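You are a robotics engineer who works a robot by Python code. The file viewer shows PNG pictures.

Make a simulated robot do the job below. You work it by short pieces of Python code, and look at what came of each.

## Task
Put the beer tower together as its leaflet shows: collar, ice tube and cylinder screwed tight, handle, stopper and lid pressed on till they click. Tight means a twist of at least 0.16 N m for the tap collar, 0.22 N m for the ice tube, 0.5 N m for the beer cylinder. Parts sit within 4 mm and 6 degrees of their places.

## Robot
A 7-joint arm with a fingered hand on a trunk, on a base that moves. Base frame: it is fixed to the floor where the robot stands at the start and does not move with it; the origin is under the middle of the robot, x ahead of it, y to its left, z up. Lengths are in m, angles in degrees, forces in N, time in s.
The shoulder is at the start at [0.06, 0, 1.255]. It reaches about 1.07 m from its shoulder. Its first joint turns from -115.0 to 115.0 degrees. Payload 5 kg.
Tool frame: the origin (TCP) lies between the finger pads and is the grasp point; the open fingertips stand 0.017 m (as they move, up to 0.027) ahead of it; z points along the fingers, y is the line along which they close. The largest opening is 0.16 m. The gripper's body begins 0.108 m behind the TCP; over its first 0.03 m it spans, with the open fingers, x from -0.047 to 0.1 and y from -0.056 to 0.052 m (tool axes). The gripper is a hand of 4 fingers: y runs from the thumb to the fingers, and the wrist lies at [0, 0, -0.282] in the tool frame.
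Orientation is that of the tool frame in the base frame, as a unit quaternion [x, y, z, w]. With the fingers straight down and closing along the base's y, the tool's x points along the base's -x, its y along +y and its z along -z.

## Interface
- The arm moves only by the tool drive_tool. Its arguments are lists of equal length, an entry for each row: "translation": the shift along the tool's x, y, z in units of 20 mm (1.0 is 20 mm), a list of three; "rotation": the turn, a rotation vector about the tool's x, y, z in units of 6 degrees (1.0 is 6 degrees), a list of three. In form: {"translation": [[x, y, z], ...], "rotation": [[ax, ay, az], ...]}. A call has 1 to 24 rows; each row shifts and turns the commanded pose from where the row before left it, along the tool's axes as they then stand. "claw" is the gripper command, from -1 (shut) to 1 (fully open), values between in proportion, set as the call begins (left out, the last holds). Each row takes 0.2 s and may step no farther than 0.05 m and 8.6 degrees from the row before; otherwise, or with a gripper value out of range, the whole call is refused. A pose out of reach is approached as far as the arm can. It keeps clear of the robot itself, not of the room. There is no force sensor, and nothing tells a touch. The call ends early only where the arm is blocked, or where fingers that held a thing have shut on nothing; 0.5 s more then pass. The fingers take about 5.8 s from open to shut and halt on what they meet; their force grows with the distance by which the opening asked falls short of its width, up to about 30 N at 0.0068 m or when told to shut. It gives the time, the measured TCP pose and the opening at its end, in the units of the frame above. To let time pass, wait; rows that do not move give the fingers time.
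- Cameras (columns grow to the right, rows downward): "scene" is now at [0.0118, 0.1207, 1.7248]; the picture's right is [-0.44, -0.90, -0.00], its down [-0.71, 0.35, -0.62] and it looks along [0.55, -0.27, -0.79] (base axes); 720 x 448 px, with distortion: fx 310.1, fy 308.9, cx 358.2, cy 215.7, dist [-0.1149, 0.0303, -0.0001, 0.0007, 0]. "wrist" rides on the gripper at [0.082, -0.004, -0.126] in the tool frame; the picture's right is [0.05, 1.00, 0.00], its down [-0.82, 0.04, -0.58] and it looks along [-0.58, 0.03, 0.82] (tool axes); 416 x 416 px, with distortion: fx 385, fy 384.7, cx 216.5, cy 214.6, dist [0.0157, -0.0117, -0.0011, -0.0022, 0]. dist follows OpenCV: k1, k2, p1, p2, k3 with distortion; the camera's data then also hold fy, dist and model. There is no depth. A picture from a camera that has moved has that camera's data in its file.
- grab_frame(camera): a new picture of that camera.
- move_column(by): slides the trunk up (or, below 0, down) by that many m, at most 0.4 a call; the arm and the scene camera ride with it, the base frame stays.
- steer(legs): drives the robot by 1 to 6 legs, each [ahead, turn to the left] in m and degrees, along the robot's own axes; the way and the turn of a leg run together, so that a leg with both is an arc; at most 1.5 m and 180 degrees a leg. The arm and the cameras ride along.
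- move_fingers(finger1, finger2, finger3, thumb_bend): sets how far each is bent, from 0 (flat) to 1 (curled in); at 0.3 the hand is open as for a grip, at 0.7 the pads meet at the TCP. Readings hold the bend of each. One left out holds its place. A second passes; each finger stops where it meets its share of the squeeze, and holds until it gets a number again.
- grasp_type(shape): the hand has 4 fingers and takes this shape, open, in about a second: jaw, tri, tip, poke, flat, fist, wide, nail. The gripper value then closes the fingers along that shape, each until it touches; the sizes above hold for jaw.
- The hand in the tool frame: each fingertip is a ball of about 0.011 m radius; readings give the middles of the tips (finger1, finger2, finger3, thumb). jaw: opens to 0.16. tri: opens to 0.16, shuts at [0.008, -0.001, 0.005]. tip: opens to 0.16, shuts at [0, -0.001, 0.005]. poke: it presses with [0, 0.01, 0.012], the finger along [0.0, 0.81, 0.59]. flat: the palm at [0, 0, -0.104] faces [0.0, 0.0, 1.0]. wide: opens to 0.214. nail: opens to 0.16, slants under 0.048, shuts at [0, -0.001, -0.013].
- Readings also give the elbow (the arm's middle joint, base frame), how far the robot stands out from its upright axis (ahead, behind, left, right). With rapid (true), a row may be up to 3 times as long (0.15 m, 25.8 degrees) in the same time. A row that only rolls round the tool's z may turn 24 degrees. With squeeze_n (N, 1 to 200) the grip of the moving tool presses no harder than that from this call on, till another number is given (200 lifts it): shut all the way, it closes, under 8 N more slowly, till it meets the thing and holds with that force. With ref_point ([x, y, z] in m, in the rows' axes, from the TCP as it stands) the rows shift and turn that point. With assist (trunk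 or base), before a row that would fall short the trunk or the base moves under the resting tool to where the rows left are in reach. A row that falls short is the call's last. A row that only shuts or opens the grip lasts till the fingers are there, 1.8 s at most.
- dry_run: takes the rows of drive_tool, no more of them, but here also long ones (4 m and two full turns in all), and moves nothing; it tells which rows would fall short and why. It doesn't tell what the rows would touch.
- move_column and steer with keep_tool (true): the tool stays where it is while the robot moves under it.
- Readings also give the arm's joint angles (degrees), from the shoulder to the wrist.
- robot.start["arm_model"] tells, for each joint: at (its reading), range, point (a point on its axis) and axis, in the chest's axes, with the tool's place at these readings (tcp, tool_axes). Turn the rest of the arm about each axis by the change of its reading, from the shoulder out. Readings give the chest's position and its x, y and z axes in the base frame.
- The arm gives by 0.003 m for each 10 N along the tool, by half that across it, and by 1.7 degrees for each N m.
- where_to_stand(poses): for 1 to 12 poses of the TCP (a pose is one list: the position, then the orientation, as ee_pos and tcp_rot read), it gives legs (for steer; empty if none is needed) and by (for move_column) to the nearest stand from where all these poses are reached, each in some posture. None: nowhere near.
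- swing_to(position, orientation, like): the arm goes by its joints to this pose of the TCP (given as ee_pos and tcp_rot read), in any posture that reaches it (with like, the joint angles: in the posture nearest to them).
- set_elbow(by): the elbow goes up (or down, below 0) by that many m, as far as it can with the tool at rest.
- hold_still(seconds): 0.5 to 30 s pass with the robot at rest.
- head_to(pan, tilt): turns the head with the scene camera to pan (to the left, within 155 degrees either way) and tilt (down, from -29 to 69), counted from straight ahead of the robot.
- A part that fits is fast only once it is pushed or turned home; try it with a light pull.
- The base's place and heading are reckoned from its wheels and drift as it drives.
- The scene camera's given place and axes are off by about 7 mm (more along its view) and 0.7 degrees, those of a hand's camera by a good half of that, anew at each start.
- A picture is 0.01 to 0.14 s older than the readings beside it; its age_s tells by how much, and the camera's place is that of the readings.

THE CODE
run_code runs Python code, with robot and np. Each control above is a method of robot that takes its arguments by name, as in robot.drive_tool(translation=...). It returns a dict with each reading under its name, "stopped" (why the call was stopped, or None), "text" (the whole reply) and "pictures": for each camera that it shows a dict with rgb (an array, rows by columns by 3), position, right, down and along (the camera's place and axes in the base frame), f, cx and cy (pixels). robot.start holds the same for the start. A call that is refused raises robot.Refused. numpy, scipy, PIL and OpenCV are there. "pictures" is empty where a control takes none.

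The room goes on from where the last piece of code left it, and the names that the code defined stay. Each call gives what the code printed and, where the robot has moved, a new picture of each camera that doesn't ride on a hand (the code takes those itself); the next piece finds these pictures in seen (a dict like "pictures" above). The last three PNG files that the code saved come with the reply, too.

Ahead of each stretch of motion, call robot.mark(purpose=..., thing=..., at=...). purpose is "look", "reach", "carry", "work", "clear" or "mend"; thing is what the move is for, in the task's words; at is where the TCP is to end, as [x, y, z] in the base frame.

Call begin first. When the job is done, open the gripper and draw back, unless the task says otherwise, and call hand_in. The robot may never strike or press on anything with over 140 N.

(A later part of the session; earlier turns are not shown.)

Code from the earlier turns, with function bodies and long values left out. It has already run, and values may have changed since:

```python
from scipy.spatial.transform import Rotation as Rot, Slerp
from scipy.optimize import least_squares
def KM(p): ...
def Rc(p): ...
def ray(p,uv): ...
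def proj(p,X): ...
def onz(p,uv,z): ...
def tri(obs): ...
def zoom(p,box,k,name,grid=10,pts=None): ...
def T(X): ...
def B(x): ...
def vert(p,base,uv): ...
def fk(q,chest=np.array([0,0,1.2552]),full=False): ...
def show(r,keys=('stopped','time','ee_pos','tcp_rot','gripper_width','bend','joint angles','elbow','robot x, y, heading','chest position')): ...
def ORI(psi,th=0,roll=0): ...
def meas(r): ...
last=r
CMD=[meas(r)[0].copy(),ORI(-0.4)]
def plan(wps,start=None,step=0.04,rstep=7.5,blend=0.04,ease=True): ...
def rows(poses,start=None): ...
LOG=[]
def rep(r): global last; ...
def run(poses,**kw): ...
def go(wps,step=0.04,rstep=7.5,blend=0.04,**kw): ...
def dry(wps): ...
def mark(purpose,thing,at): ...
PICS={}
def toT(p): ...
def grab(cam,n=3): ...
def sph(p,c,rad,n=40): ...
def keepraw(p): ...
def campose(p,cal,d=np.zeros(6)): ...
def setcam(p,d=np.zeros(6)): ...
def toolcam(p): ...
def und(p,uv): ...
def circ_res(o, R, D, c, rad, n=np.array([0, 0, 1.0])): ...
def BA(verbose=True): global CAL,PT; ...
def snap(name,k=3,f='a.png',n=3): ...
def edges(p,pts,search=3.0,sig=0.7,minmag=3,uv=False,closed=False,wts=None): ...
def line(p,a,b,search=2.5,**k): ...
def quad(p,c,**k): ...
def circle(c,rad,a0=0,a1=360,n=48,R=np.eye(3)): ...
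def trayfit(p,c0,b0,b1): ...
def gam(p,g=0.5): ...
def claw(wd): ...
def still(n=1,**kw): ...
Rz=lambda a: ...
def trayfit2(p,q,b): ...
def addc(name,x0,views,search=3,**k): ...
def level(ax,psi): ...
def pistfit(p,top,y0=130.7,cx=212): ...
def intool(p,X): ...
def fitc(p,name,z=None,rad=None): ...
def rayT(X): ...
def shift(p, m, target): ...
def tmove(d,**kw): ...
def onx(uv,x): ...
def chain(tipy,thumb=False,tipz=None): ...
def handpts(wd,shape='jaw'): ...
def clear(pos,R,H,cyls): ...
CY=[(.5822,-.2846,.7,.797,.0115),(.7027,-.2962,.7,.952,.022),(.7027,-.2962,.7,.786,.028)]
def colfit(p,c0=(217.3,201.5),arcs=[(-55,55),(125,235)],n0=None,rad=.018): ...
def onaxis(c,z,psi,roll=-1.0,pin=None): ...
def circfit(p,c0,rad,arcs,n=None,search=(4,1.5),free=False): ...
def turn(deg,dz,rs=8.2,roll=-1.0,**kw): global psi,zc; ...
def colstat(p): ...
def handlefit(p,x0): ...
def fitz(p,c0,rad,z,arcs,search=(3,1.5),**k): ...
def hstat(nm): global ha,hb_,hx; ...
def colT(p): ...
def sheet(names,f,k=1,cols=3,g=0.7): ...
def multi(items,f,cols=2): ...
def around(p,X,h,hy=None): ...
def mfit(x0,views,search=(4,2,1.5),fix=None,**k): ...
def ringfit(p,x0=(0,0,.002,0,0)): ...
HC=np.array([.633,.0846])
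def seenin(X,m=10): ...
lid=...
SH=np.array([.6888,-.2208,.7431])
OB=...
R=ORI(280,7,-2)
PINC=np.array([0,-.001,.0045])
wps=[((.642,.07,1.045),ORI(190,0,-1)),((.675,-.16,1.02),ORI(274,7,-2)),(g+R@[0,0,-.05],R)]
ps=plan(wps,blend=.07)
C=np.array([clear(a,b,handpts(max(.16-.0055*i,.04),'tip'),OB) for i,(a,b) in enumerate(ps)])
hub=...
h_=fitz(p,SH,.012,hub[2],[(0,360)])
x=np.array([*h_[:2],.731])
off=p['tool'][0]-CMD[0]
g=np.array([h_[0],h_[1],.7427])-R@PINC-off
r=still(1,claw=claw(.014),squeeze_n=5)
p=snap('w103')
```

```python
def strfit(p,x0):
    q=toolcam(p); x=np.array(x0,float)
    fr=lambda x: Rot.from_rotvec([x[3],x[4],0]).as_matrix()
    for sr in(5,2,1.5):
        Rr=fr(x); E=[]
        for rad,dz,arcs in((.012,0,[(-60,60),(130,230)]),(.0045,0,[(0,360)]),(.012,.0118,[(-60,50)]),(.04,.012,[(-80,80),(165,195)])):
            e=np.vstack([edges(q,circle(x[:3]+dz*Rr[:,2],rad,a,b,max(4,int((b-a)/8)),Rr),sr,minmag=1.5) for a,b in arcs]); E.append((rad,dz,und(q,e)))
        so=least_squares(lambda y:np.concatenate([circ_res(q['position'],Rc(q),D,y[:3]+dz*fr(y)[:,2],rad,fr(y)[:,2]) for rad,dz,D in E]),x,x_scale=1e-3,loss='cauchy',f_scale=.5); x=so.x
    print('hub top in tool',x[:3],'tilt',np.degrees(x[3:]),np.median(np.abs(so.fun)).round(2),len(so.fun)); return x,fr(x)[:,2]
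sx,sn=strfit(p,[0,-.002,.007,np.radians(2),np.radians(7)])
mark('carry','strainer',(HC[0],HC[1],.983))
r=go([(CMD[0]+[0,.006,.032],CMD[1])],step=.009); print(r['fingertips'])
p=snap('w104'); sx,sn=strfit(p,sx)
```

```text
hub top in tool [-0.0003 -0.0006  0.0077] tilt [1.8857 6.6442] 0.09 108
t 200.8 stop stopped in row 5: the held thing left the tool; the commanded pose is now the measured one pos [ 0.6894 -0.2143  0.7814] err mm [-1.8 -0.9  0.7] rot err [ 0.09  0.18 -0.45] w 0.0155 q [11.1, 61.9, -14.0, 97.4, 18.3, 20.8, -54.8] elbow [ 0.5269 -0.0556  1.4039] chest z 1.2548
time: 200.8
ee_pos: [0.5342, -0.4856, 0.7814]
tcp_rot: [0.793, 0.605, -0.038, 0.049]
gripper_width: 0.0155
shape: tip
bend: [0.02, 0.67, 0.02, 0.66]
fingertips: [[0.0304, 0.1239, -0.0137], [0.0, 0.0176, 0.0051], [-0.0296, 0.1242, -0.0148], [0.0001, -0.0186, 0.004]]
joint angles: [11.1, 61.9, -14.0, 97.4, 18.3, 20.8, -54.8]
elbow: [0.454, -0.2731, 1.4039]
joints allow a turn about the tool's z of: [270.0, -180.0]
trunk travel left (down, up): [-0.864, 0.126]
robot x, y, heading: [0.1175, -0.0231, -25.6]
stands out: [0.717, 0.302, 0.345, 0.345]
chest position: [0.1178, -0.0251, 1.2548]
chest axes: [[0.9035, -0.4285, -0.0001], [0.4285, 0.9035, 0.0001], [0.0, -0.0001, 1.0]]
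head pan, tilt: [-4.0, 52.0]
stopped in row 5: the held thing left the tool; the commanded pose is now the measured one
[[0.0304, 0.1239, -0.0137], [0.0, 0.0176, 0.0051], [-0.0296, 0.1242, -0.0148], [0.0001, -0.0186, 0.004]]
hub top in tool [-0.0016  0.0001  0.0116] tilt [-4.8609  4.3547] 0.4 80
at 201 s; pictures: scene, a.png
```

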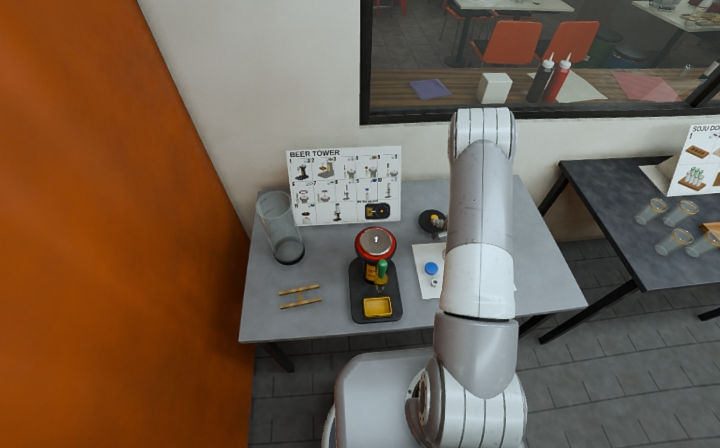

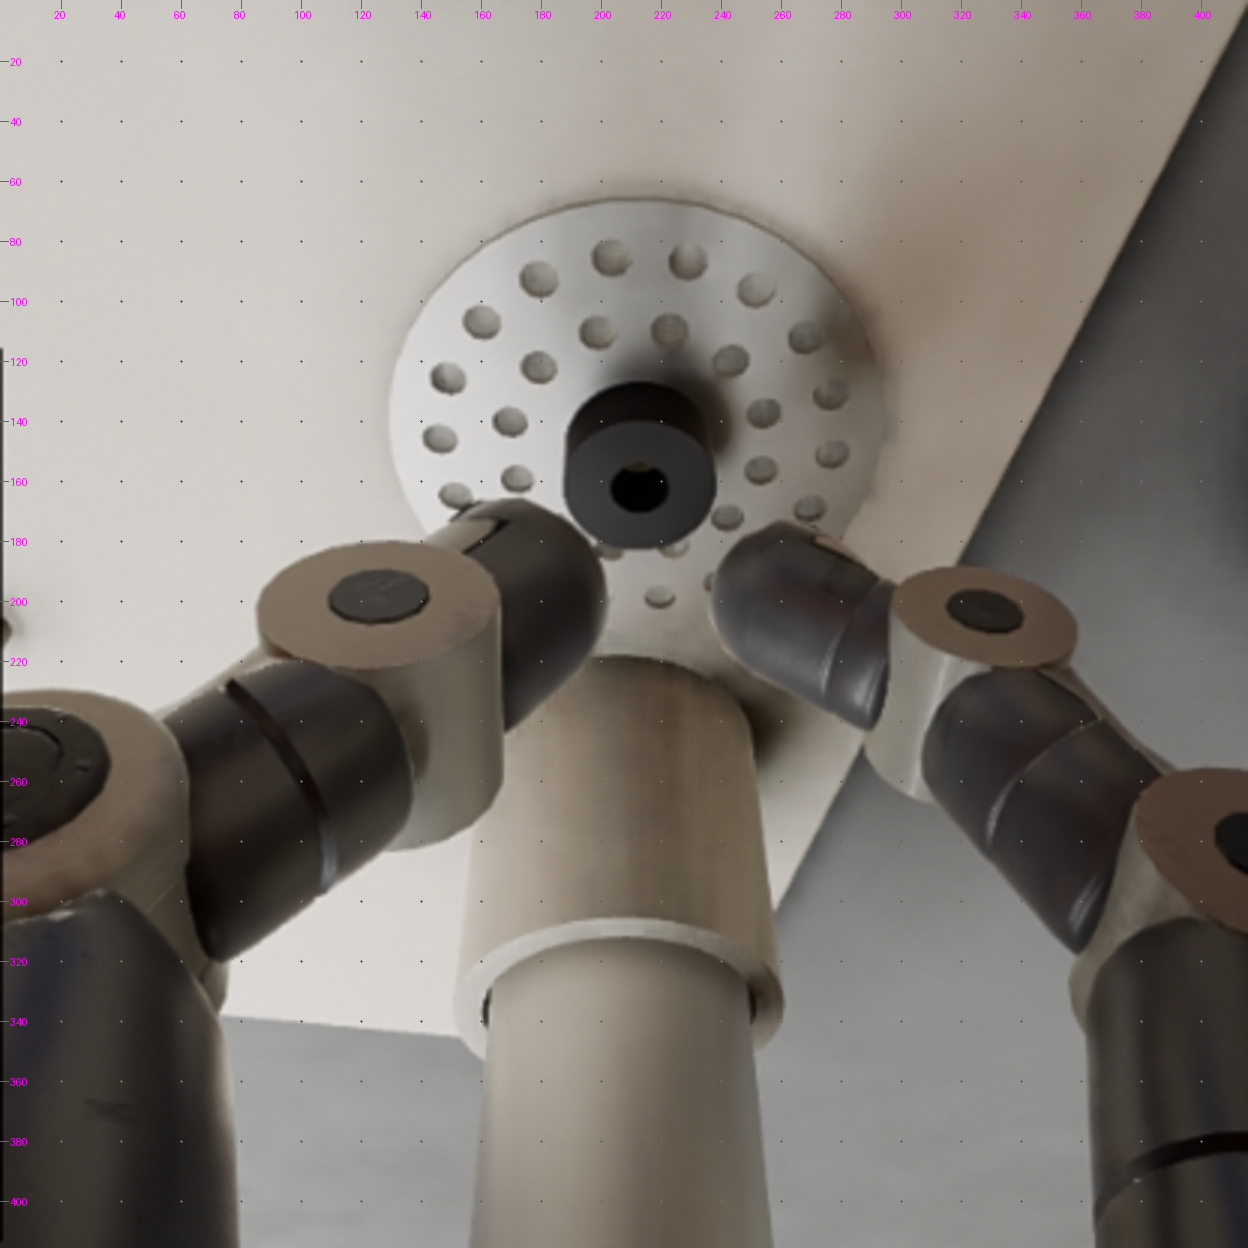

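```python
h2=fitz(p,h_,.012,.7422,[(0,360)],search=(6,2,1.5)); print(h2-h_, p['tool'][0]-CMD[0])
for t,c,R_,d in LOG:
    if d.get('shape') in('tip','nail'): print(t,d['shape'],d['gripper_width'],d['bend'],d['fingertips'][0],d['fingertips'][1],d['fingertips'][3])
```

```text
fitz [ 0.6898 -0.222   0.012 ] 59 0.1
[-0.0003 -0.0007 -0.    ] [-0.0013 -0.002   0.0002]
22.7 tip 0.0786 [0.01, 0.52, 0.02, 0.49] [0.0299, 0.1256, -0.0148] [0.0001, 0.047, 0.0057] [-0.0001, -0.0543, 0.0036]
23.8 tip 0.0721 [0.01, 0.52, 0.02, 0.52] [0.0299, 0.1256, -0.0148] [-0.0005, 0.046, 0.006] [0.0002, -0.0483, 0.0036]
25.5 tip 0.0518 [0.14, 0.57, 0.14, 0.57] [0.0295, 0.1102, -0.0035] [-0.0005, 0.0358, 0.0057] [0.0002, -0.0398, 0.0045]
27.0 tip 0.0524 [0.27, 0.57, 0.28, 0.57] [0.0297, 0.0947, 0.0041] [-0.0005, 0.0358, 0.0057] [0.0002, -0.0398, 0.0045]
27.9 tip 0.0524 [0.27, 0.57, 0.28, 0.57] [0.0297, 0.0947, 0.0041] [-0.0005, 0.0358, 0.0057] [0.0002, -0.0398, 0.0045]
28.3 tip 0.0523 [0.27, 0.57, 0.28, 0.57] [0.0297, 0.0947, 0.0041] [-0.0005, 0.0358, 0.0057] [0.0002, -0.0398, 0.0045]
28.8 tip 0.0524 [0.27, 0.57, 0.28, 0.57] [0.0297, 0.0947, 0.0041] [-0.0005, 0.0358, 0.0057] [-0.0002, -0.0396, 0.0038]
30.1 tip 0.0709 [0.07, 0.52, 0.07, 0.52] [0.0298, 0.1199, -0.011] [-0.0007, 0.0458, 0.0062] [0.0006, -0.0485, 0.0036]
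31.6 tip 0.0531 [0.12, 0.57, 0.12, 0.57] [0.0299, 0.1123, -0.0041] [0.0007, 0.0359, 0.0055] [0.0004, -0.0391, 0.0037]
32.4 tip 0.0525 [0.19, 0.57, 0.25, 0.57] [0.0297, 0.1025, 0.0022] [0.0007, 0.0359, 0.0055] [0.0004, -0.0391, 0.0037]
33.1 tip 0.0525 [0.19, 0.57, 0.26, 0.57] [0.0297, 0.1025, 0.0022] [0.0007, 0.0359, 0.0055] [0.0004, -0.0391, 0.0037]
34.5 tip 0.0715 [0.03, 0.52, 0.03, 0.52] [0.0301, 0.1224, -0.013] [0.0007, 0.0458, 0.0072] [0.0002, -0.0483, 0.0046]
37.0 tip 0.0716 [0.02, 0.52, 0.02, 0.52] [0.0303, 0.124, -0.0153] [0.0007, 0.0458, 0.0072] [-0.0003, -0.0487, 0.0043]
38.7 tip 0.0276 [0.03, 0.64, 0.03, 0.63] [0.0299, 0.1225, -0.0137] [0.0003, 0.0232, 0.0057] [0.0001, -0.0266, 0.0038]
39.8 tip 0.0213 [0.05, 0.66, 0.02, 0.65] [0.0303, 0.1203, -0.0105] [0.0, 0.0184, 0.0061] [-0.0001, -0.0221, 0.0032]
42.1 tip 0.0025 [0.26, 0.7, 0.25, 0.69] [0.0296, 0.0959, 0.004] [-0.0003, 0.0119, 0.0071] [-0.0004, -0.0154, 0.0033]
43.6 tip 0.0021 [0.27, 0.7, 0.27, 0.69] [0.0293, 0.094, 0.0029] [-0.0003, 0.0119, 0.0071] [-0.0004, -0.0154, 0.0033]
45.8 tip 0.002 [0.27, 0.7, 0.27, 0.69] [0.0293, 0.094, 0.0029] [-0.0003, 0.0119, 0.0071] [-0.0004, -0.0154, 0.0033]
46.8 tip 0.002 [0.27, 0.7, 0.27, 0.69] [0.0293, 0.094, 0.0029] [-0.0003, 0.0119, 0.0071] [-0.0004, -0.0154, 0.0033]
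48.6 tip 0.002 [0.27, 0.7, 0.27, 0.69] [0.0293, 0.094, 0.0029] [-0.0003, 0.0119, 0.0071] [-0.0004, -0.0154, 0.0033]
49.6 tip 0.002 [0.27, 0.7, 0.27, 0.69] [0.0293, 0.094, 0.0029] [-0.0003, 0.0119, 0.0071] [-0.0004, -0.0154, 0.0033]
50.7 tip 0.002 [0.27, 0.7, 0.27, 0.69] [0.0293, 0.094, 0.0029] [-0.0003, 0.0119, 0.0071] [-0.0004, -0.0154, 0.0033]
51.8 tip 0.002 [0.27, 0.7, 0.27, 0.69] [0.0293, 0.094, 0.0029] [-0.0003, 0.0119, 0.0071] [-0.0004, -0.0154, 0.0033]
53.2 tip 0.003 [0.27, 0.7, 0.27, 0.69] [0.0293, 0.094, 0.0029] [-0.0006, 0.0106, 0.0065] [0.0005, -0.0137, 0.0037]
54.9 tip 0.0502 [0.02, 0.58, 0.01, 0.57] [0.0312, 0.1243, -0.0138] [-0.0003, 0.0345, 0.0062] [0.0001, -0.038, 0.0038]
57.7 tip 0.1181 [0.02, 0.4, 0.03, 0.41] [0.03, 0.1252, -0.0146] [-0.0005, 0.0692, 0.0073] [-0.0003, -0.072, 0.0038]
61.1 tip 0.0514 [0.01, 0.57, 0.05, 0.57] [0.03, 0.1252, -0.0146] [0.0, 0.0356, 0.0067] [0.0002, -0.0391, 0.0036]
62.6 tip 0.0486 [0.03, 0.58, 0.03, 0.58] [0.0299, 0.1217, -0.0115] [-0.0005, 0.0336, 0.0055] [-0.0001, -0.0349, 0.004]
64.1 tip 0.0329 [0.19, 0.63, 0.21, 0.62] [0.0302, 0.1042, 0.0009] [-0.0003, 0.0257, 0.0064] [-0.0003, -0.0292, 0.0037]
65.6 tip 0.0325 [0.27, 0.63, 0.27, 0.62] [0.0302, 0.0949, 0.0055] [0.0001, 0.0249, 0.0044] [-0.0004, -0.0286, 0.0033]
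66.9 tip 0.0314 [0.27, 0.63, 0.27, 0.62] [0.0299, 0.0942, 0.0056] [0.0003, 0.0254, 0.0059] [-0.0004, -0.0286, 0.0033]
68.8 tip 0.0326 [0.2, 0.63, 0.2, 0.62] [0.03, 0.1037, -0.0002] [0.0003, 0.0254, 0.0059] [-0.0003, -0.0288, 0.0036]
71.3 tip 0.0326 [0.19, 0.63, 0.19, 0.62] [0.0297, 0.1051, -0.0002] [0.0003, 0.0254, 0.0059] [-0.0003, -0.0288, 0.0036]
72.9 tip 0.0326 [0.19, 0.63, 0.19, 0.62] [0.0297, 0.1051, -0.0002] [0.0003, 0.0254, 0.0059] [-0.0003, -0.0288, 0.0036]
73.9 tip 0.0326 [0.19, 0.63, 0.19, 0.62] [0.0297, 0.1051, -0.0002] [0.0003, 0.0254, 0.0059] [-0.0003, -0.0288, 0.0036]
75.6 tip 0.0326 [0.19, 0.63, 0.19, 0.62] [0.0297, 0.1051, -0.0002] [0.0003, 0.0254, 0.0059] [-0.0003, -0.0288, 0.0036]
76.6 tip 0.0327 [0.19, 0.63, 0.19, 0.62] [0.0297, 0.1051, -0.0002] [0.0003, 0.0254, 0.0059] [-0.0003, -0.0288, 0.0036]
146.0 tip 0.1601 [0.09, 0.31, 0.11, 0.31] [0.0295, 0.1172, -0.0093] [0.0002, 0.0876, 0.008] [0.0001, -0.0882, 0.0067]
149.3 tip 0.0413 [0.03, 0.61, 0.01, 0.59] [0.0297, 0.1225, -0.0123] [-0.0007, 0.0294, 0.0063] [-0.0001, -0.0329, 0.0039]
150.5 tip 0.0347 [0.02, 0.62, 0.01, 0.61] [0.0296, 0.1243, -0.014] [0.0002, 0.0266, 0.0062] [-0.0004, -0.0282, 0.004]
152.2 tip 0.018 [0.18, 0.66, 0.17, 0.65] [0.0305, 0.1063, -0.0009] [0.0, 0.0195, 0.0057] [-0.0005, -0.0207, 0.0037]
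153.1 tip 0.018 [0.23, 0.66, 0.2, 0.65] [0.0297, 0.0987, 0.0036] [0.0, 0.0195, 0.0057] [-0.0005, -0.0207, 0.0037]
156.2 tip 0.0178 [0.23, 0.66, 0.24, 0.65] [0.0297, 0.0987, 0.0036] [0.0, 0.0195, 0.0057] [-0.0005, -0.0207, 0.0037]
157.4 tip 0.0178 [0.23, 0.66, 0.24, 0.65] [0.0297, 0.0987, 0.0036] [0.0, 0.0195, 0.0057] [-0.0005, -0.0207, 0.0037]
158.6 tip 0.0178 [0.23, 0.66, 0.24, 0.65] [0.0297, 0.0987, 0.0036] [0.0, 0.0195, 0.0057] [-0.0005, -0.0207, 0.0037]
160.1 tip 0.0181 [0.27, 0.67, 0.27, 0.65] [0.0297, 0.0951, 0.0046] [0.0003, 0.0185, 0.0051] [-0.0001, -0.0199, 0.0023]
161.0 tip 0.0198 [0.27, 0.67, 0.27, 0.65] [0.0297, 0.0951, 0.0046] [0.0004, 0.0188, 0.0052] [-0.0001, -0.0199, 0.0023]
162.4 tip 0.0193 [0.27, 0.67, 0.27, 0.65] [0.0297, 0.0951, 0.0046] [-0.0003, 0.0178, 0.0058] [-0.0001, -0.0199, 0.0023]
163.6 tip 0.0192 [0.27, 0.66, 0.27, 0.65] [0.0297, 0.0951, 0.0046] [0.0004, 0.0196, 0.005] [-0.0001, -0.0199, 0.0023]
164.6 tip 0.0192 [0.27, 0.66, 0.27, 0.65] [0.0297, 0.0951, 0.0046] [0.0004, 0.0196, 0.005] [-0.0001, -0.0199, 0.0023]
165.6 tip 0.0192 [0.27, 0.66, 0.27, 0.65] [0.0297, 0.0951, 0.0046] [0.0004, 0.0196, 0.005] [-0.0001, -0.0199, 0.0023]
166.8 tip 0.0192 [0.27, 0.66, 0.27, 0.65] [0.0297, 0.0951, 0.0046] [0.0004, 0.0196, 0.005] [-0.0001, -0.0199, 0.0023]
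168.0 tip 0.0192 [0.27, 0.66, 0.27, 0.65] [0.0297, 0.0951, 0.0046] [0.0004, 0.0196, 0.005] [-0.0001, -0.0199, 0.0023]
169.3 tip 0.0189 [0.27, 0.66, 0.27, 0.65] [0.0297, 0.0951, 0.0046] [-0.001, 0.0185, 0.0053] [-0.0001, -0.0199, 0.0023]
170.9 tip 0.0232 [0.27, 0.66, 0.27, 0.65] [0.0297, 0.0951, 0.0046] [-0.0004, 0.0199, 0.0035] [-0.0002, -0.018, 0.0023]
172.6 tip 0.0209 [0.27, 0.66, 0.27, 0.65] [0.0297, 0.0951, 0.0046] [0.0001, 0.0189, 0.0047] [-0.0001, -0.0189, 0.0032]
173.2 tip 0.0198 [0.27, 0.66, 0.27, 0.65] [0.0297, 0.0951, 0.0046] [0.0001, 0.0189, 0.0047] [-0.0001, -0.0203, 0.003]
174.6 tip 0.0208 [0.27, 0.66, 0.27, 0.65] [0.0297, 0.0951, 0.0046] [0.0001, 0.0189, 0.0047] [-0.0004, -0.0188, 0.0028]
175.8 tip 0.0577 [0.07, 0.55, 0.08, 0.56] [0.0304, 0.1189, -0.0105] [0.0005, 0.0404, 0.0064] [-0.0002, -0.0407, 0.0035]
192.0 tip 0.1577 [0.05, 0.3, 0.05, 0.31] [0.0295, 0.1208, -0.0122] [-0.0003, 0.091, 0.0058] [0.0001, -0.0921, 0.0039]
196.8 tip 0.0362 [0.01, 0.61, 0.02, 0.61] [0.0295, 0.1252, -0.0153] [0.0002, 0.0277, 0.0057] [0.0004, -0.0315, 0.0034]
198.1 tip 0.0361 [0.01, 0.61, 0.02, 0.61] [0.0295, 0.1252, -0.0153] [0.0002, 0.0277, 0.0057] [0.0004, -0.0315, 0.0034]
199.4 tip 0.0236 [0.18, 0.66, 0.13, 0.64] [0.0297, 0.1055, -0.001] [0.0004, 0.0184, 0.0049] [0.0007, -0.0236, 0.0034]
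200.8 tip 0.0155 [0.02, 0.67, 0.02, 0.66] [0.0304, 0.1239, -0.0137] [0.0, 0.0176, 0.0051] [0.0001, -0.0186, 0.004]
at 201 s; pictures: none, as the robot has not moved
```

```python
CMD[0]=CMD[0]+np.array([-.0016,-.0006,.0002]); CMD[1]=Rot.from_rotvec(np.radians([.1,.22,-.38])).as_matrix()@CMD[1]
mark('mend','strainer',(.690,-.2215,.733))
rep(robot.grasp_type(shape='nail')); print(last['fingertips'])
for i in range(3):
    r=still(1,claw=claw(.035),squeeze_n=20); print(r['fingertips'],r['bend'])
    if r['gripper_width']<.039: break
p=snap('w105')
```

```text
t 201.7 stop None pos [ 0.6893 -0.2142  0.7812] err mm [-0.3 -0.3  0.3] rot err [-0.01 -0.04 -0.07] w 0.1571 q [11.0, 61.9, -14.0, 97.3, 18.3, 20.8, -54.8] elbow [ 0.5288 -0.0535  1.4052] chest z 1.2548
[[0.0298, 0.1248, -0.0151], [-0.0002, 0.0835, 0.0082], [-0.0298, 0.1256, -0.0153], [0.0, -0.0879, 0.0062]]
t 204.9 stop None pos [ 0.6893 -0.2142  0.7811] err mm [-0.3 -0.3  0.2] rot err [-0.01 -0.04 -0.07] w 0.0363 q [11.0, 61.9, -14.0, 97.3, 18.3, 20.8, -54.8] elbow [ 0.5288 -0.0535  1.4052] chest z 1.2548
[[0.0295, 0.1223, -0.0127], [-0.0002, 0.0279, -0.0121], [-0.0305, 0.1243, -0.015], [-0.0002, -0.0312, -0.014]] [0.02, 0.66, 0.02, 0.51]
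at 205 s; pictures: scene, a.png
```

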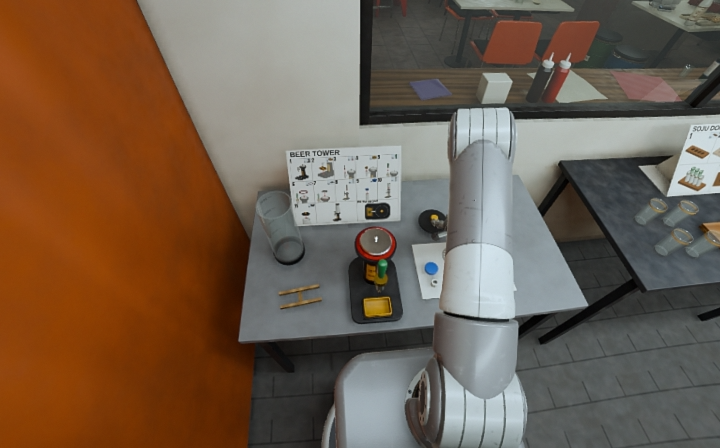

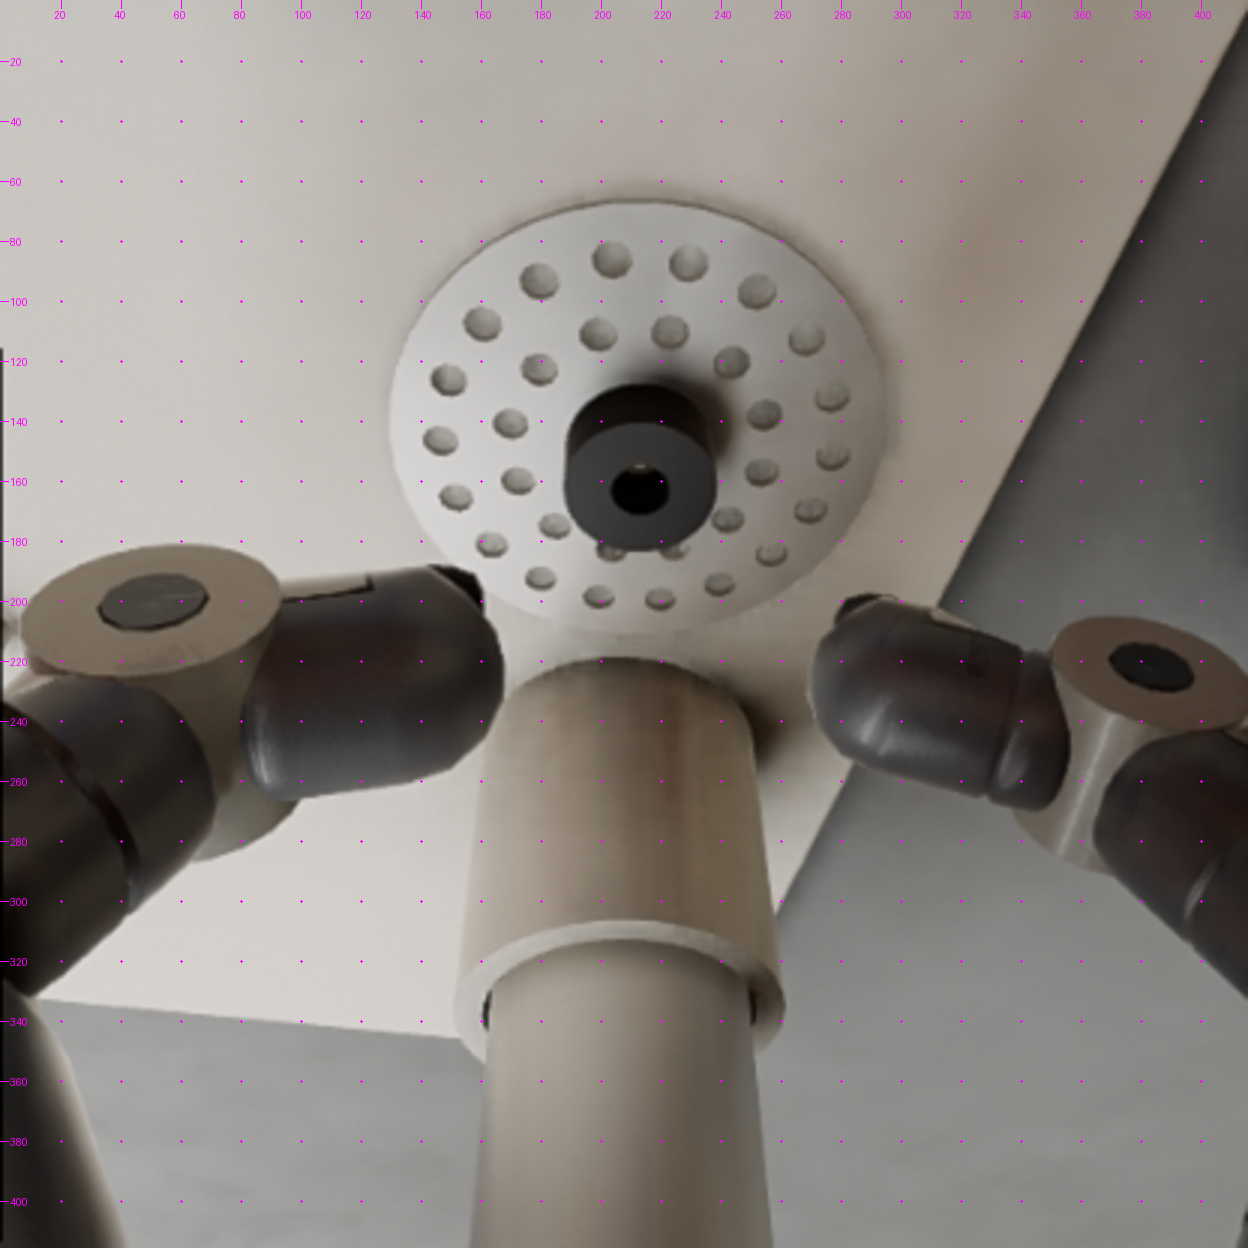

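```python
q=toolcam(gam(p,.6))
def onx(q,uv,x=0):
    o,d=ray(q,uv); return o+d*(x-o[0])/d[0]
pts=np.array([[x,y,z] for x in(0,) for y in np.r_[np.arange(-.04,-.014,.005),np.arange(.015,.041,.005)] for z in np.arange(-.02,.006,.005)])
q2=toolcam(gam(PICS['w102'],.6))
multi([(q,(90,165,190,275),8,pts),(q,(255,165,355,275),8,pts),(q2,(90,145,190,255),8,pts+[0,0,.015]),(q2,(255,145,355,255),8,pts+[0,0,.015])],'a.png',2)
for uv in[(157,192),(160,203),(167.5,224),(283,198),(279,206),(269,227)]: print(uv,onx(q,uv),onx(q,uv,.004),onx(q,uv,-.004))
```

```text
(157, 192) [ 0.     -0.0244  0.0078] [ 0.004  -0.0235  0.0014] [-0.004  -0.0254  0.0142]
(160, 203) [ 0.     -0.0223  0.    ] [ 0.004  -0.0215 -0.006 ] [-0.004  -0.0232  0.0061]
(167.5, 224) [ 0.     -0.0181 -0.0131] [ 0.004  -0.0175 -0.0185] [-0.004  -0.0188 -0.0077]
(283, 198) [0.     0.0258 0.0077] [0.004  0.0243 0.0013] [-0.004   0.0274  0.0141]
(279, 206) [0.     0.0234 0.0017] [ 0.004   0.022  -0.0044] [-0.004   0.0248  0.0078]
(269, 227) [ 0.      0.0179 -0.0123] [ 0.004   0.0168 -0.0177] [-0.004   0.0191 -0.0068]
at 205 s; pictures: a.png
```

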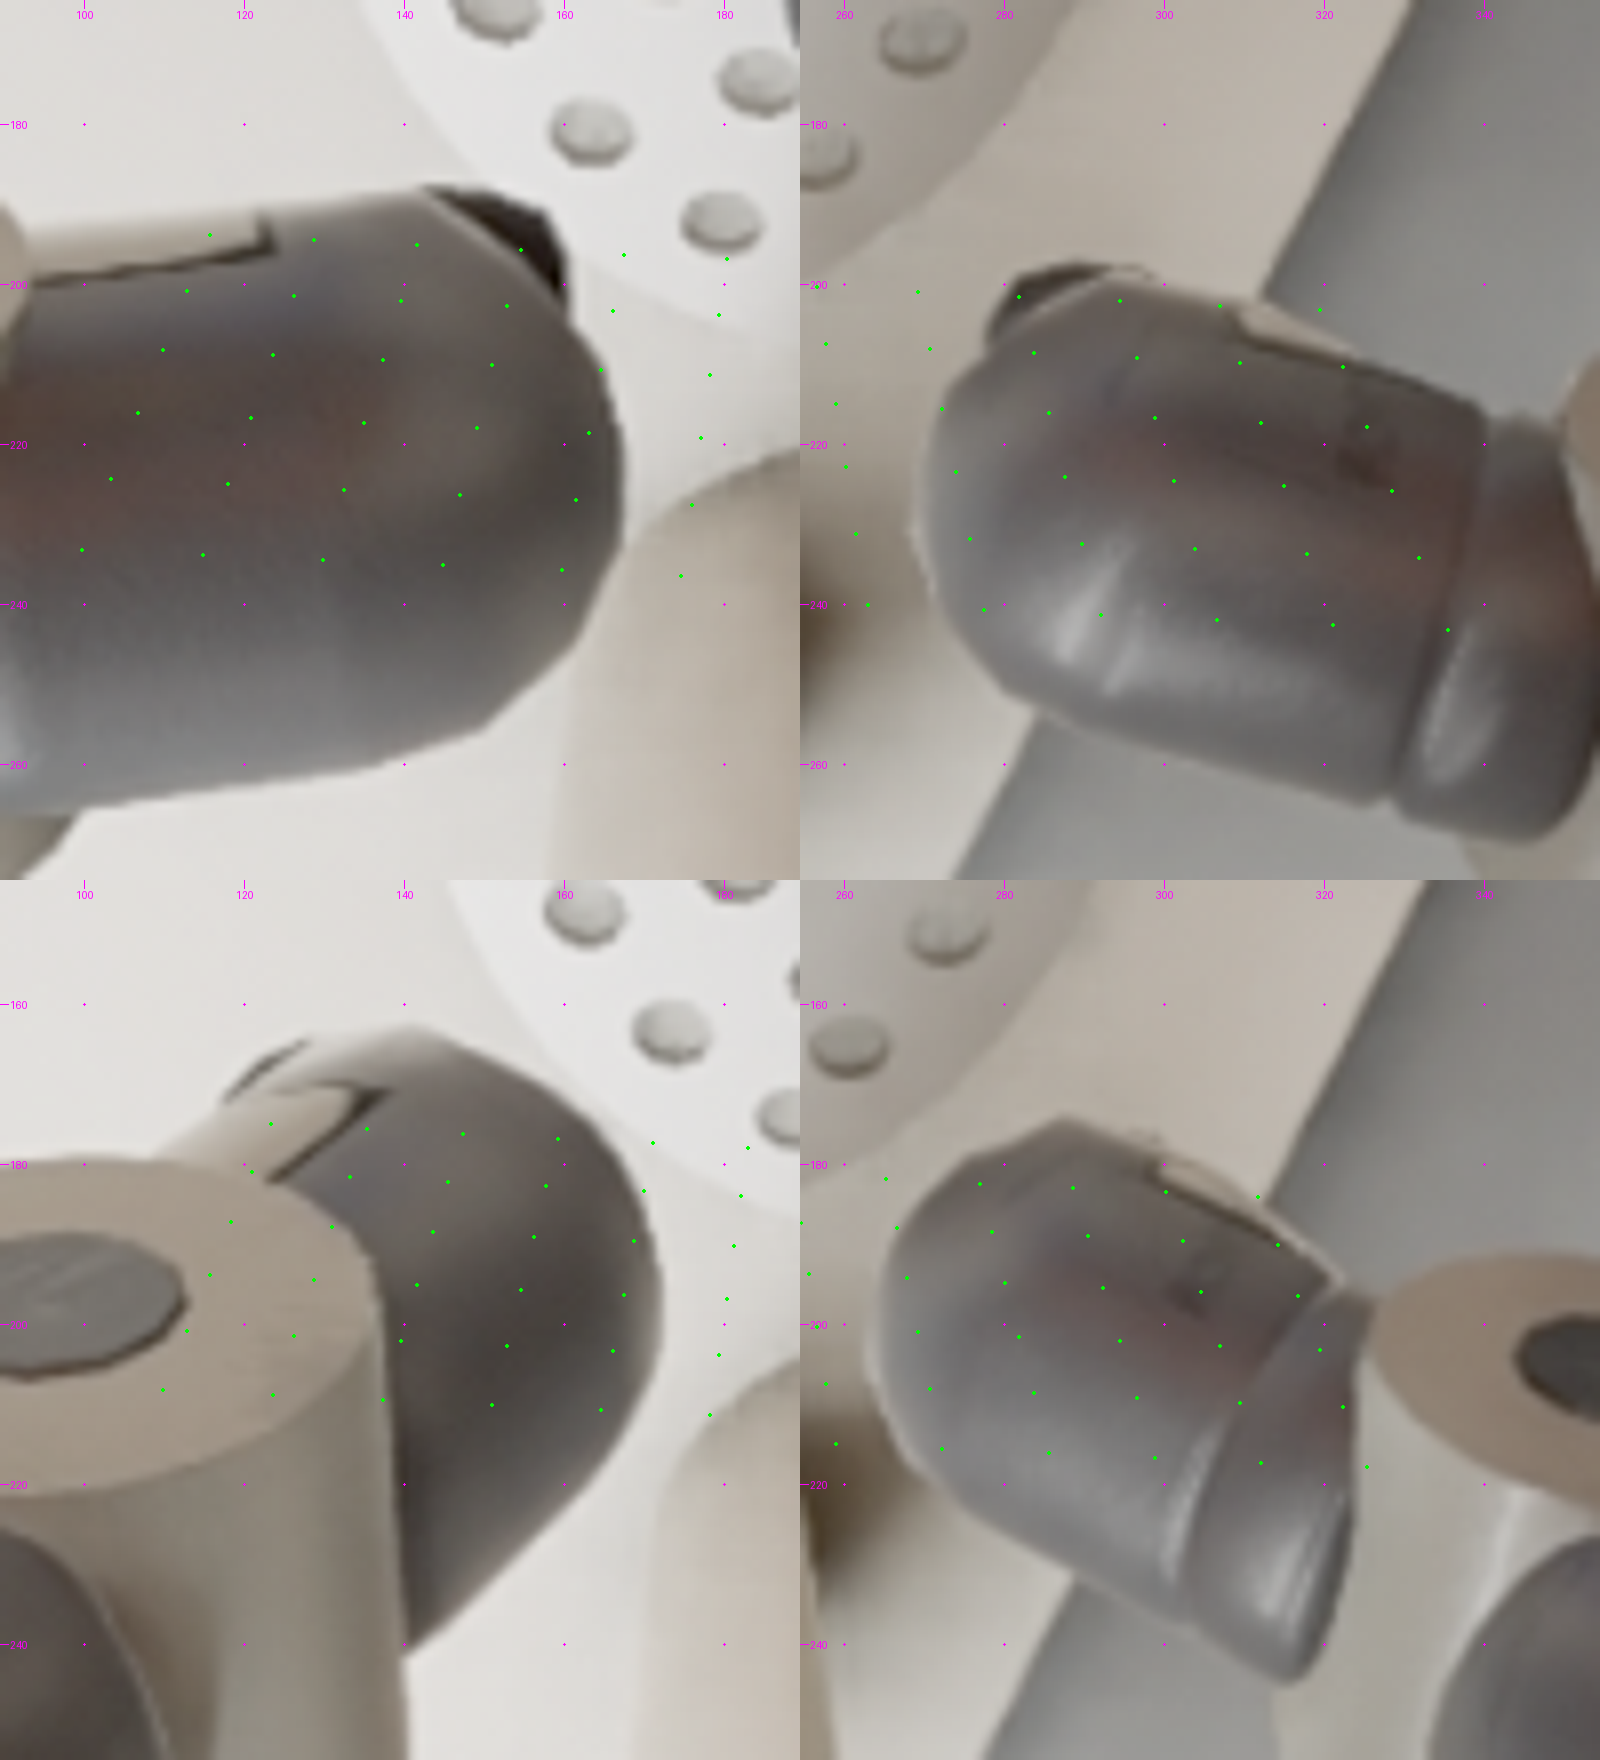

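```python
h3=fitz(p,h_,.012,.7422,[(0,360)],search=(4,2,1.5)); off=p['tool'][0]-CMD[0]; print(off)
hubc=CMD[0]+CMD[1]@intool(p,h3); print(hubc)
R=ORI(293,6,-1.5); g=np.array([hubc[0],hubc[1],hubc[2]-.012-.001+.008])-R@np.array([0,-.001,-.008]); print(g)
print(clear(g,R,handpts(.04,'tip'),OB)[4:6])
mark('mend','strainer',g)
r=go([(g+[0,.001,.016],R),(g,R)],step=.012,blend=.006); print(r['fingertips'])
p=snap('w106',f='b.png'); sx,sn=strfit(p,[0,-.001,-.011,np.radians(1.5),np.radians(6)])
```

```text
fitz [ 0.6899 -0.2219  0.012 ] 60 0.1
[ 0.0003 -0.0012 -0.0003]
[ 0.6896 -0.2207  0.7425]
[ 0.691  -0.221   0.7296]
[0.0156 0.0347]
t 206.5 stop None pos [ 0.6913 -0.2197  0.7312] err mm [0.3 1.2 1.6] rot err [ 0.06 -0.06 -0.18] w 0.0361 q [17.2, 68.0, -8.3, 92.6, 13.1, 17.2, -64.3] elbow [ 0.5298 -0.092   1.3648] chest z 1.2548
[[0.0295, 0.1223, -0.0127], [-0.0002, 0.0279, -0.0121], [-0.0305, 0.1243, -0.015], [0.0001, -0.0304, -0.0141]]
hub top in tool [-0.0007 -0.0005 -0.0123] tilt [1.7667 5.8994] 0.12 109
at 206 s; pictures: scene, b.png
```

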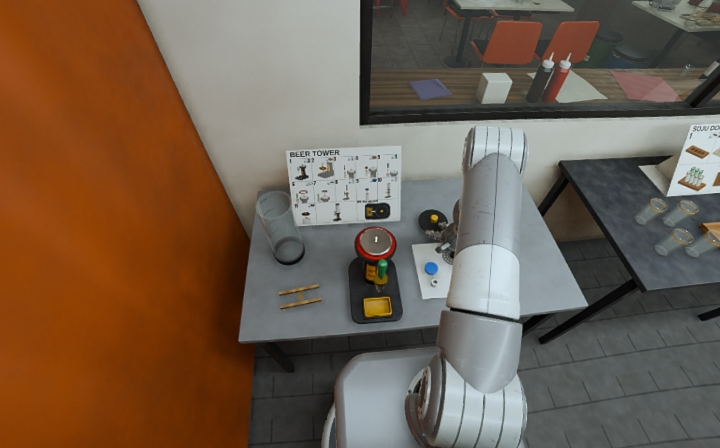

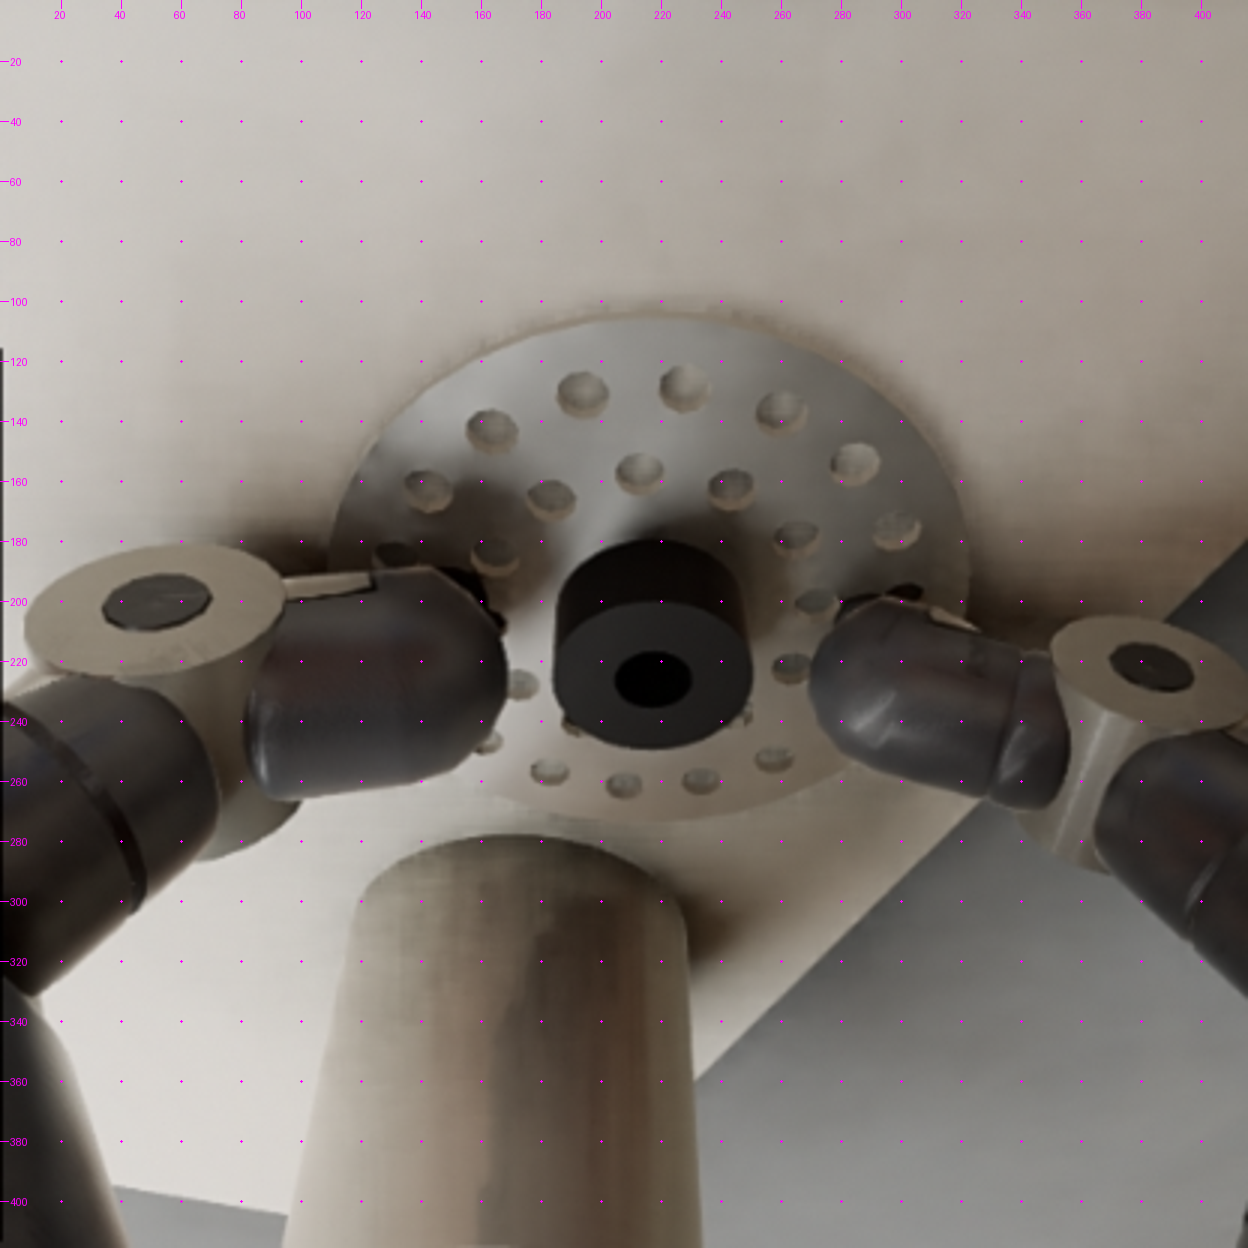

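```python
r=still(1,claw=-1,squeeze_n=5); print(r['fingertips'],r['bend'])
p=snap('w107',f='b.png'); sx,sn=strfit(p,sx)
if r['gripper_width']<.0255:
    mark('carry','strainer',(HC[0],HC[1],.965))
    r=go([(CMD[0]+[0,.003,.024],CMD[1])],step=.008); print(r['fingertips'],r['bend'])
    p=snap('w108'); sx,sn=strfit(p,sx)
```

```text
t 208.0 stop None pos [ 0.6917 -0.2184  0.7312] err mm [0.7 2.5 1.6] rot err [-0.05 -0.63 -0.  ] w 0.0191 q [17.5, 67.8, -8.0, 92.9, 13.3, 16.6, -64.4] elbow [ 0.5313 -0.0936  1.3675] chest z 1.2548
[[0.03, 0.1104, -0.0034], [0.0002, 0.0183, -0.0118], [-0.0294, 0.1186, -0.0099], [-0.0002, -0.0245, -0.0134]] [0.12, 0.71, 0.08, 0.54]
hub top in tool [-0.0005 -0.0016 -0.0125] tilt [0.9413 6.5085] 0.15 108
t 209.8 stop None pos [ 0.6902 -0.218   0.7523] err mm [-0.8 -0.1 -1.3] rot err [-0.03 -0.26 -0.02] w 0.0183 q [16.6, 64.8, -8.7, 95.0, 12.5, 18.2, -64.1] elbow [ 0.526  -0.0852  1.3844] chest z 1.2548
[[0.0307, 0.1103, -0.0034], [0.0002, 0.0183, -0.0118], [-0.0297, 0.1006, 0.0018], [-0.0001, -0.0242, -0.0139]] [0.13, 0.71, 0.22, 0.55]
hub top in tool [-0.0002 -0.0016 -0.0128] tilt [0.1507 6.618 ] 0.13 108
at 210 s; pictures: scene, b.png, a.png
```

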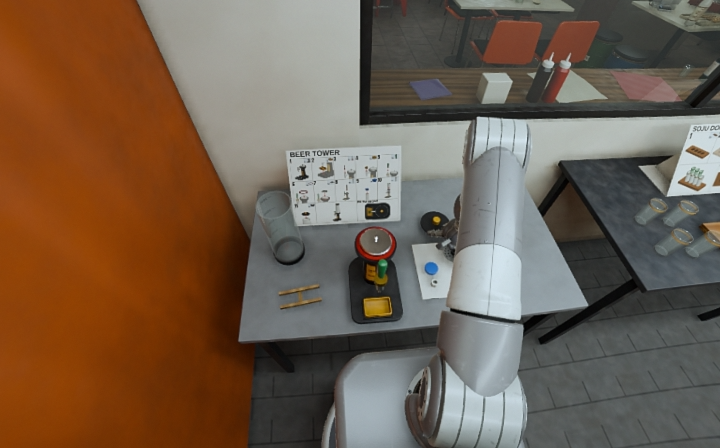

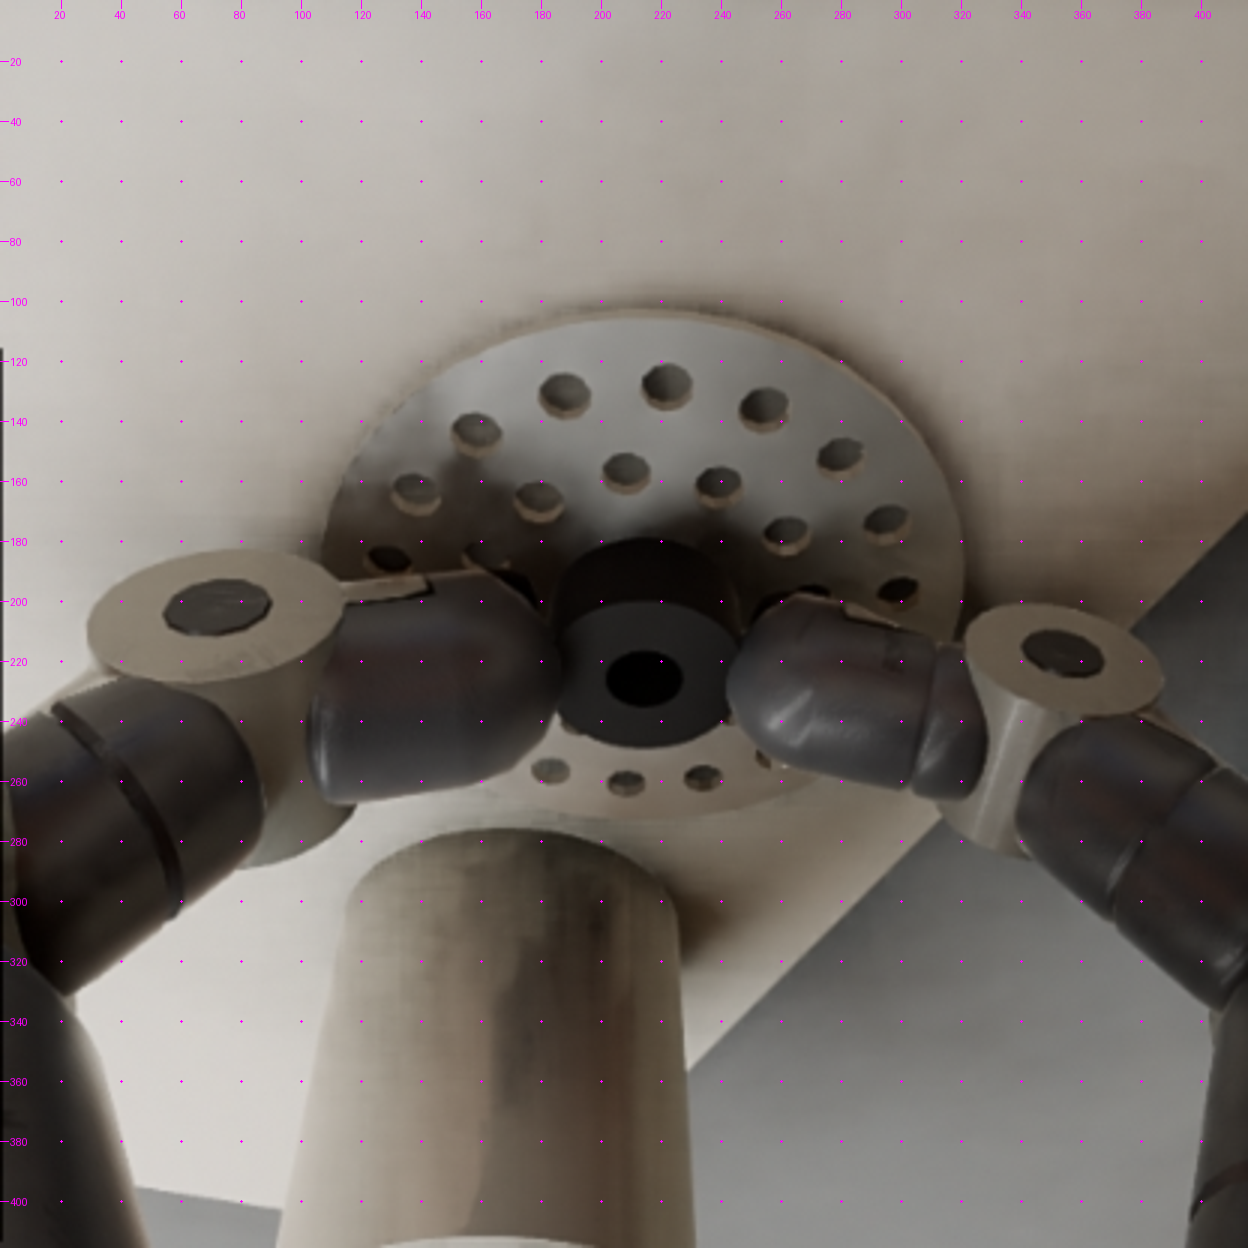

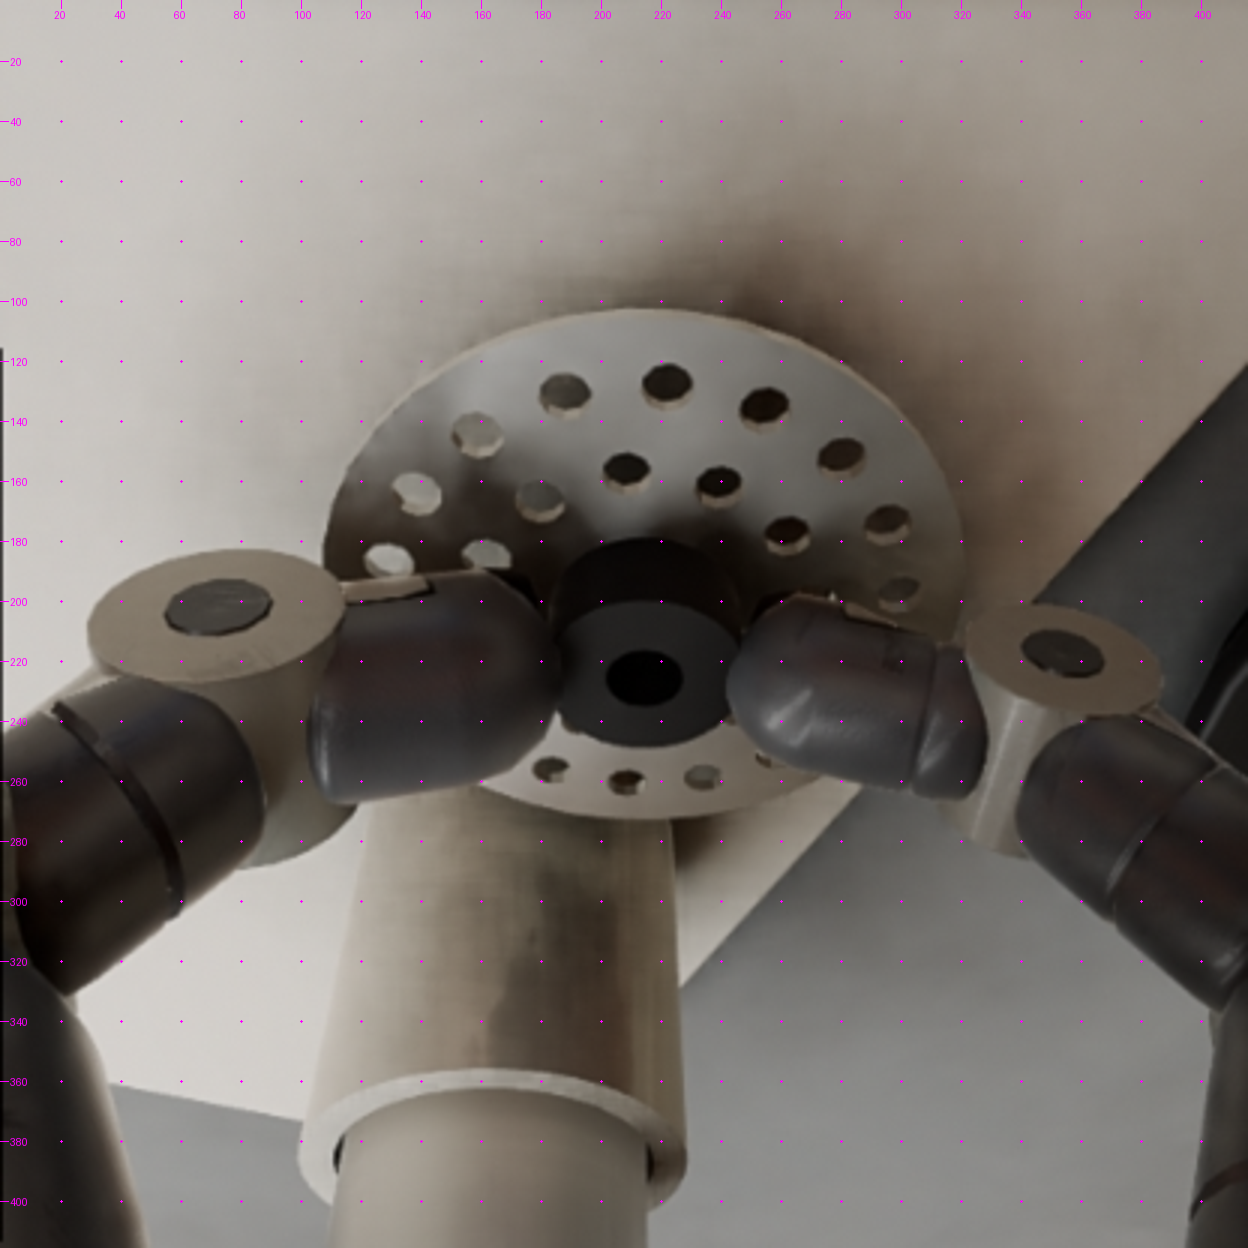

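```python
sn=Rot.from_rotvec(np.radians([.6,6.5,0])).as_matrix()[:,2]
hole=sx[:3]+sn*.0135
R=level(sn,302)
wps=[((.686,-.195,.90),level(sn,295)),((.668,-.10,1.025),level(sn,299)),((HC[0],HC[1]-.003,1.025),R),(np.r_[HC,.996]-R@hole,R)]
H=np.vstack([handpts(.03,'tip'),handpts(.16,'jaw'),np.c_[circle([0,0,0],.04),np.full(48,.002)]])
ps=plan(wps,step=.032,blend=.07)
C=np.array([clear(a,b,H,OB[:6]) for a,b in ps]); print(C.min(0),C.argmin(0),len(ps))
r=run(ps); print(r['fingertips'])
p=snap('w109'); sx,sn2=strfit(p,sx)
```

```text
[0.0186 0.0306 0.0107 0.0296 0.0178 0.0118] [17 17 17 17  0  0] 18
t 213.8 stop None pos [0.6354 0.0847 0.9952] err mm [ 0.3  0.2 -1.6] rot err [-0.17 -0.09 -0.42] w 0.0183 q [-29.0, 27.0, -20.1, 122.1, -2.6, 34.1, -35.0] elbow [0.3644 0.1121 1.5809] chest z 1.2549
[[0.0307, 0.1103, -0.0034], [0.0002, 0.0183, -0.0118], [-0.0297, 0.1006, 0.0018], [-0.0001, -0.0242, -0.0139]]
hub top in tool [-0.0004 -0.0016 -0.0125] tilt [0.3252 6.6952] 0.17 108
at 214 s; pictures: scene, a.png
```

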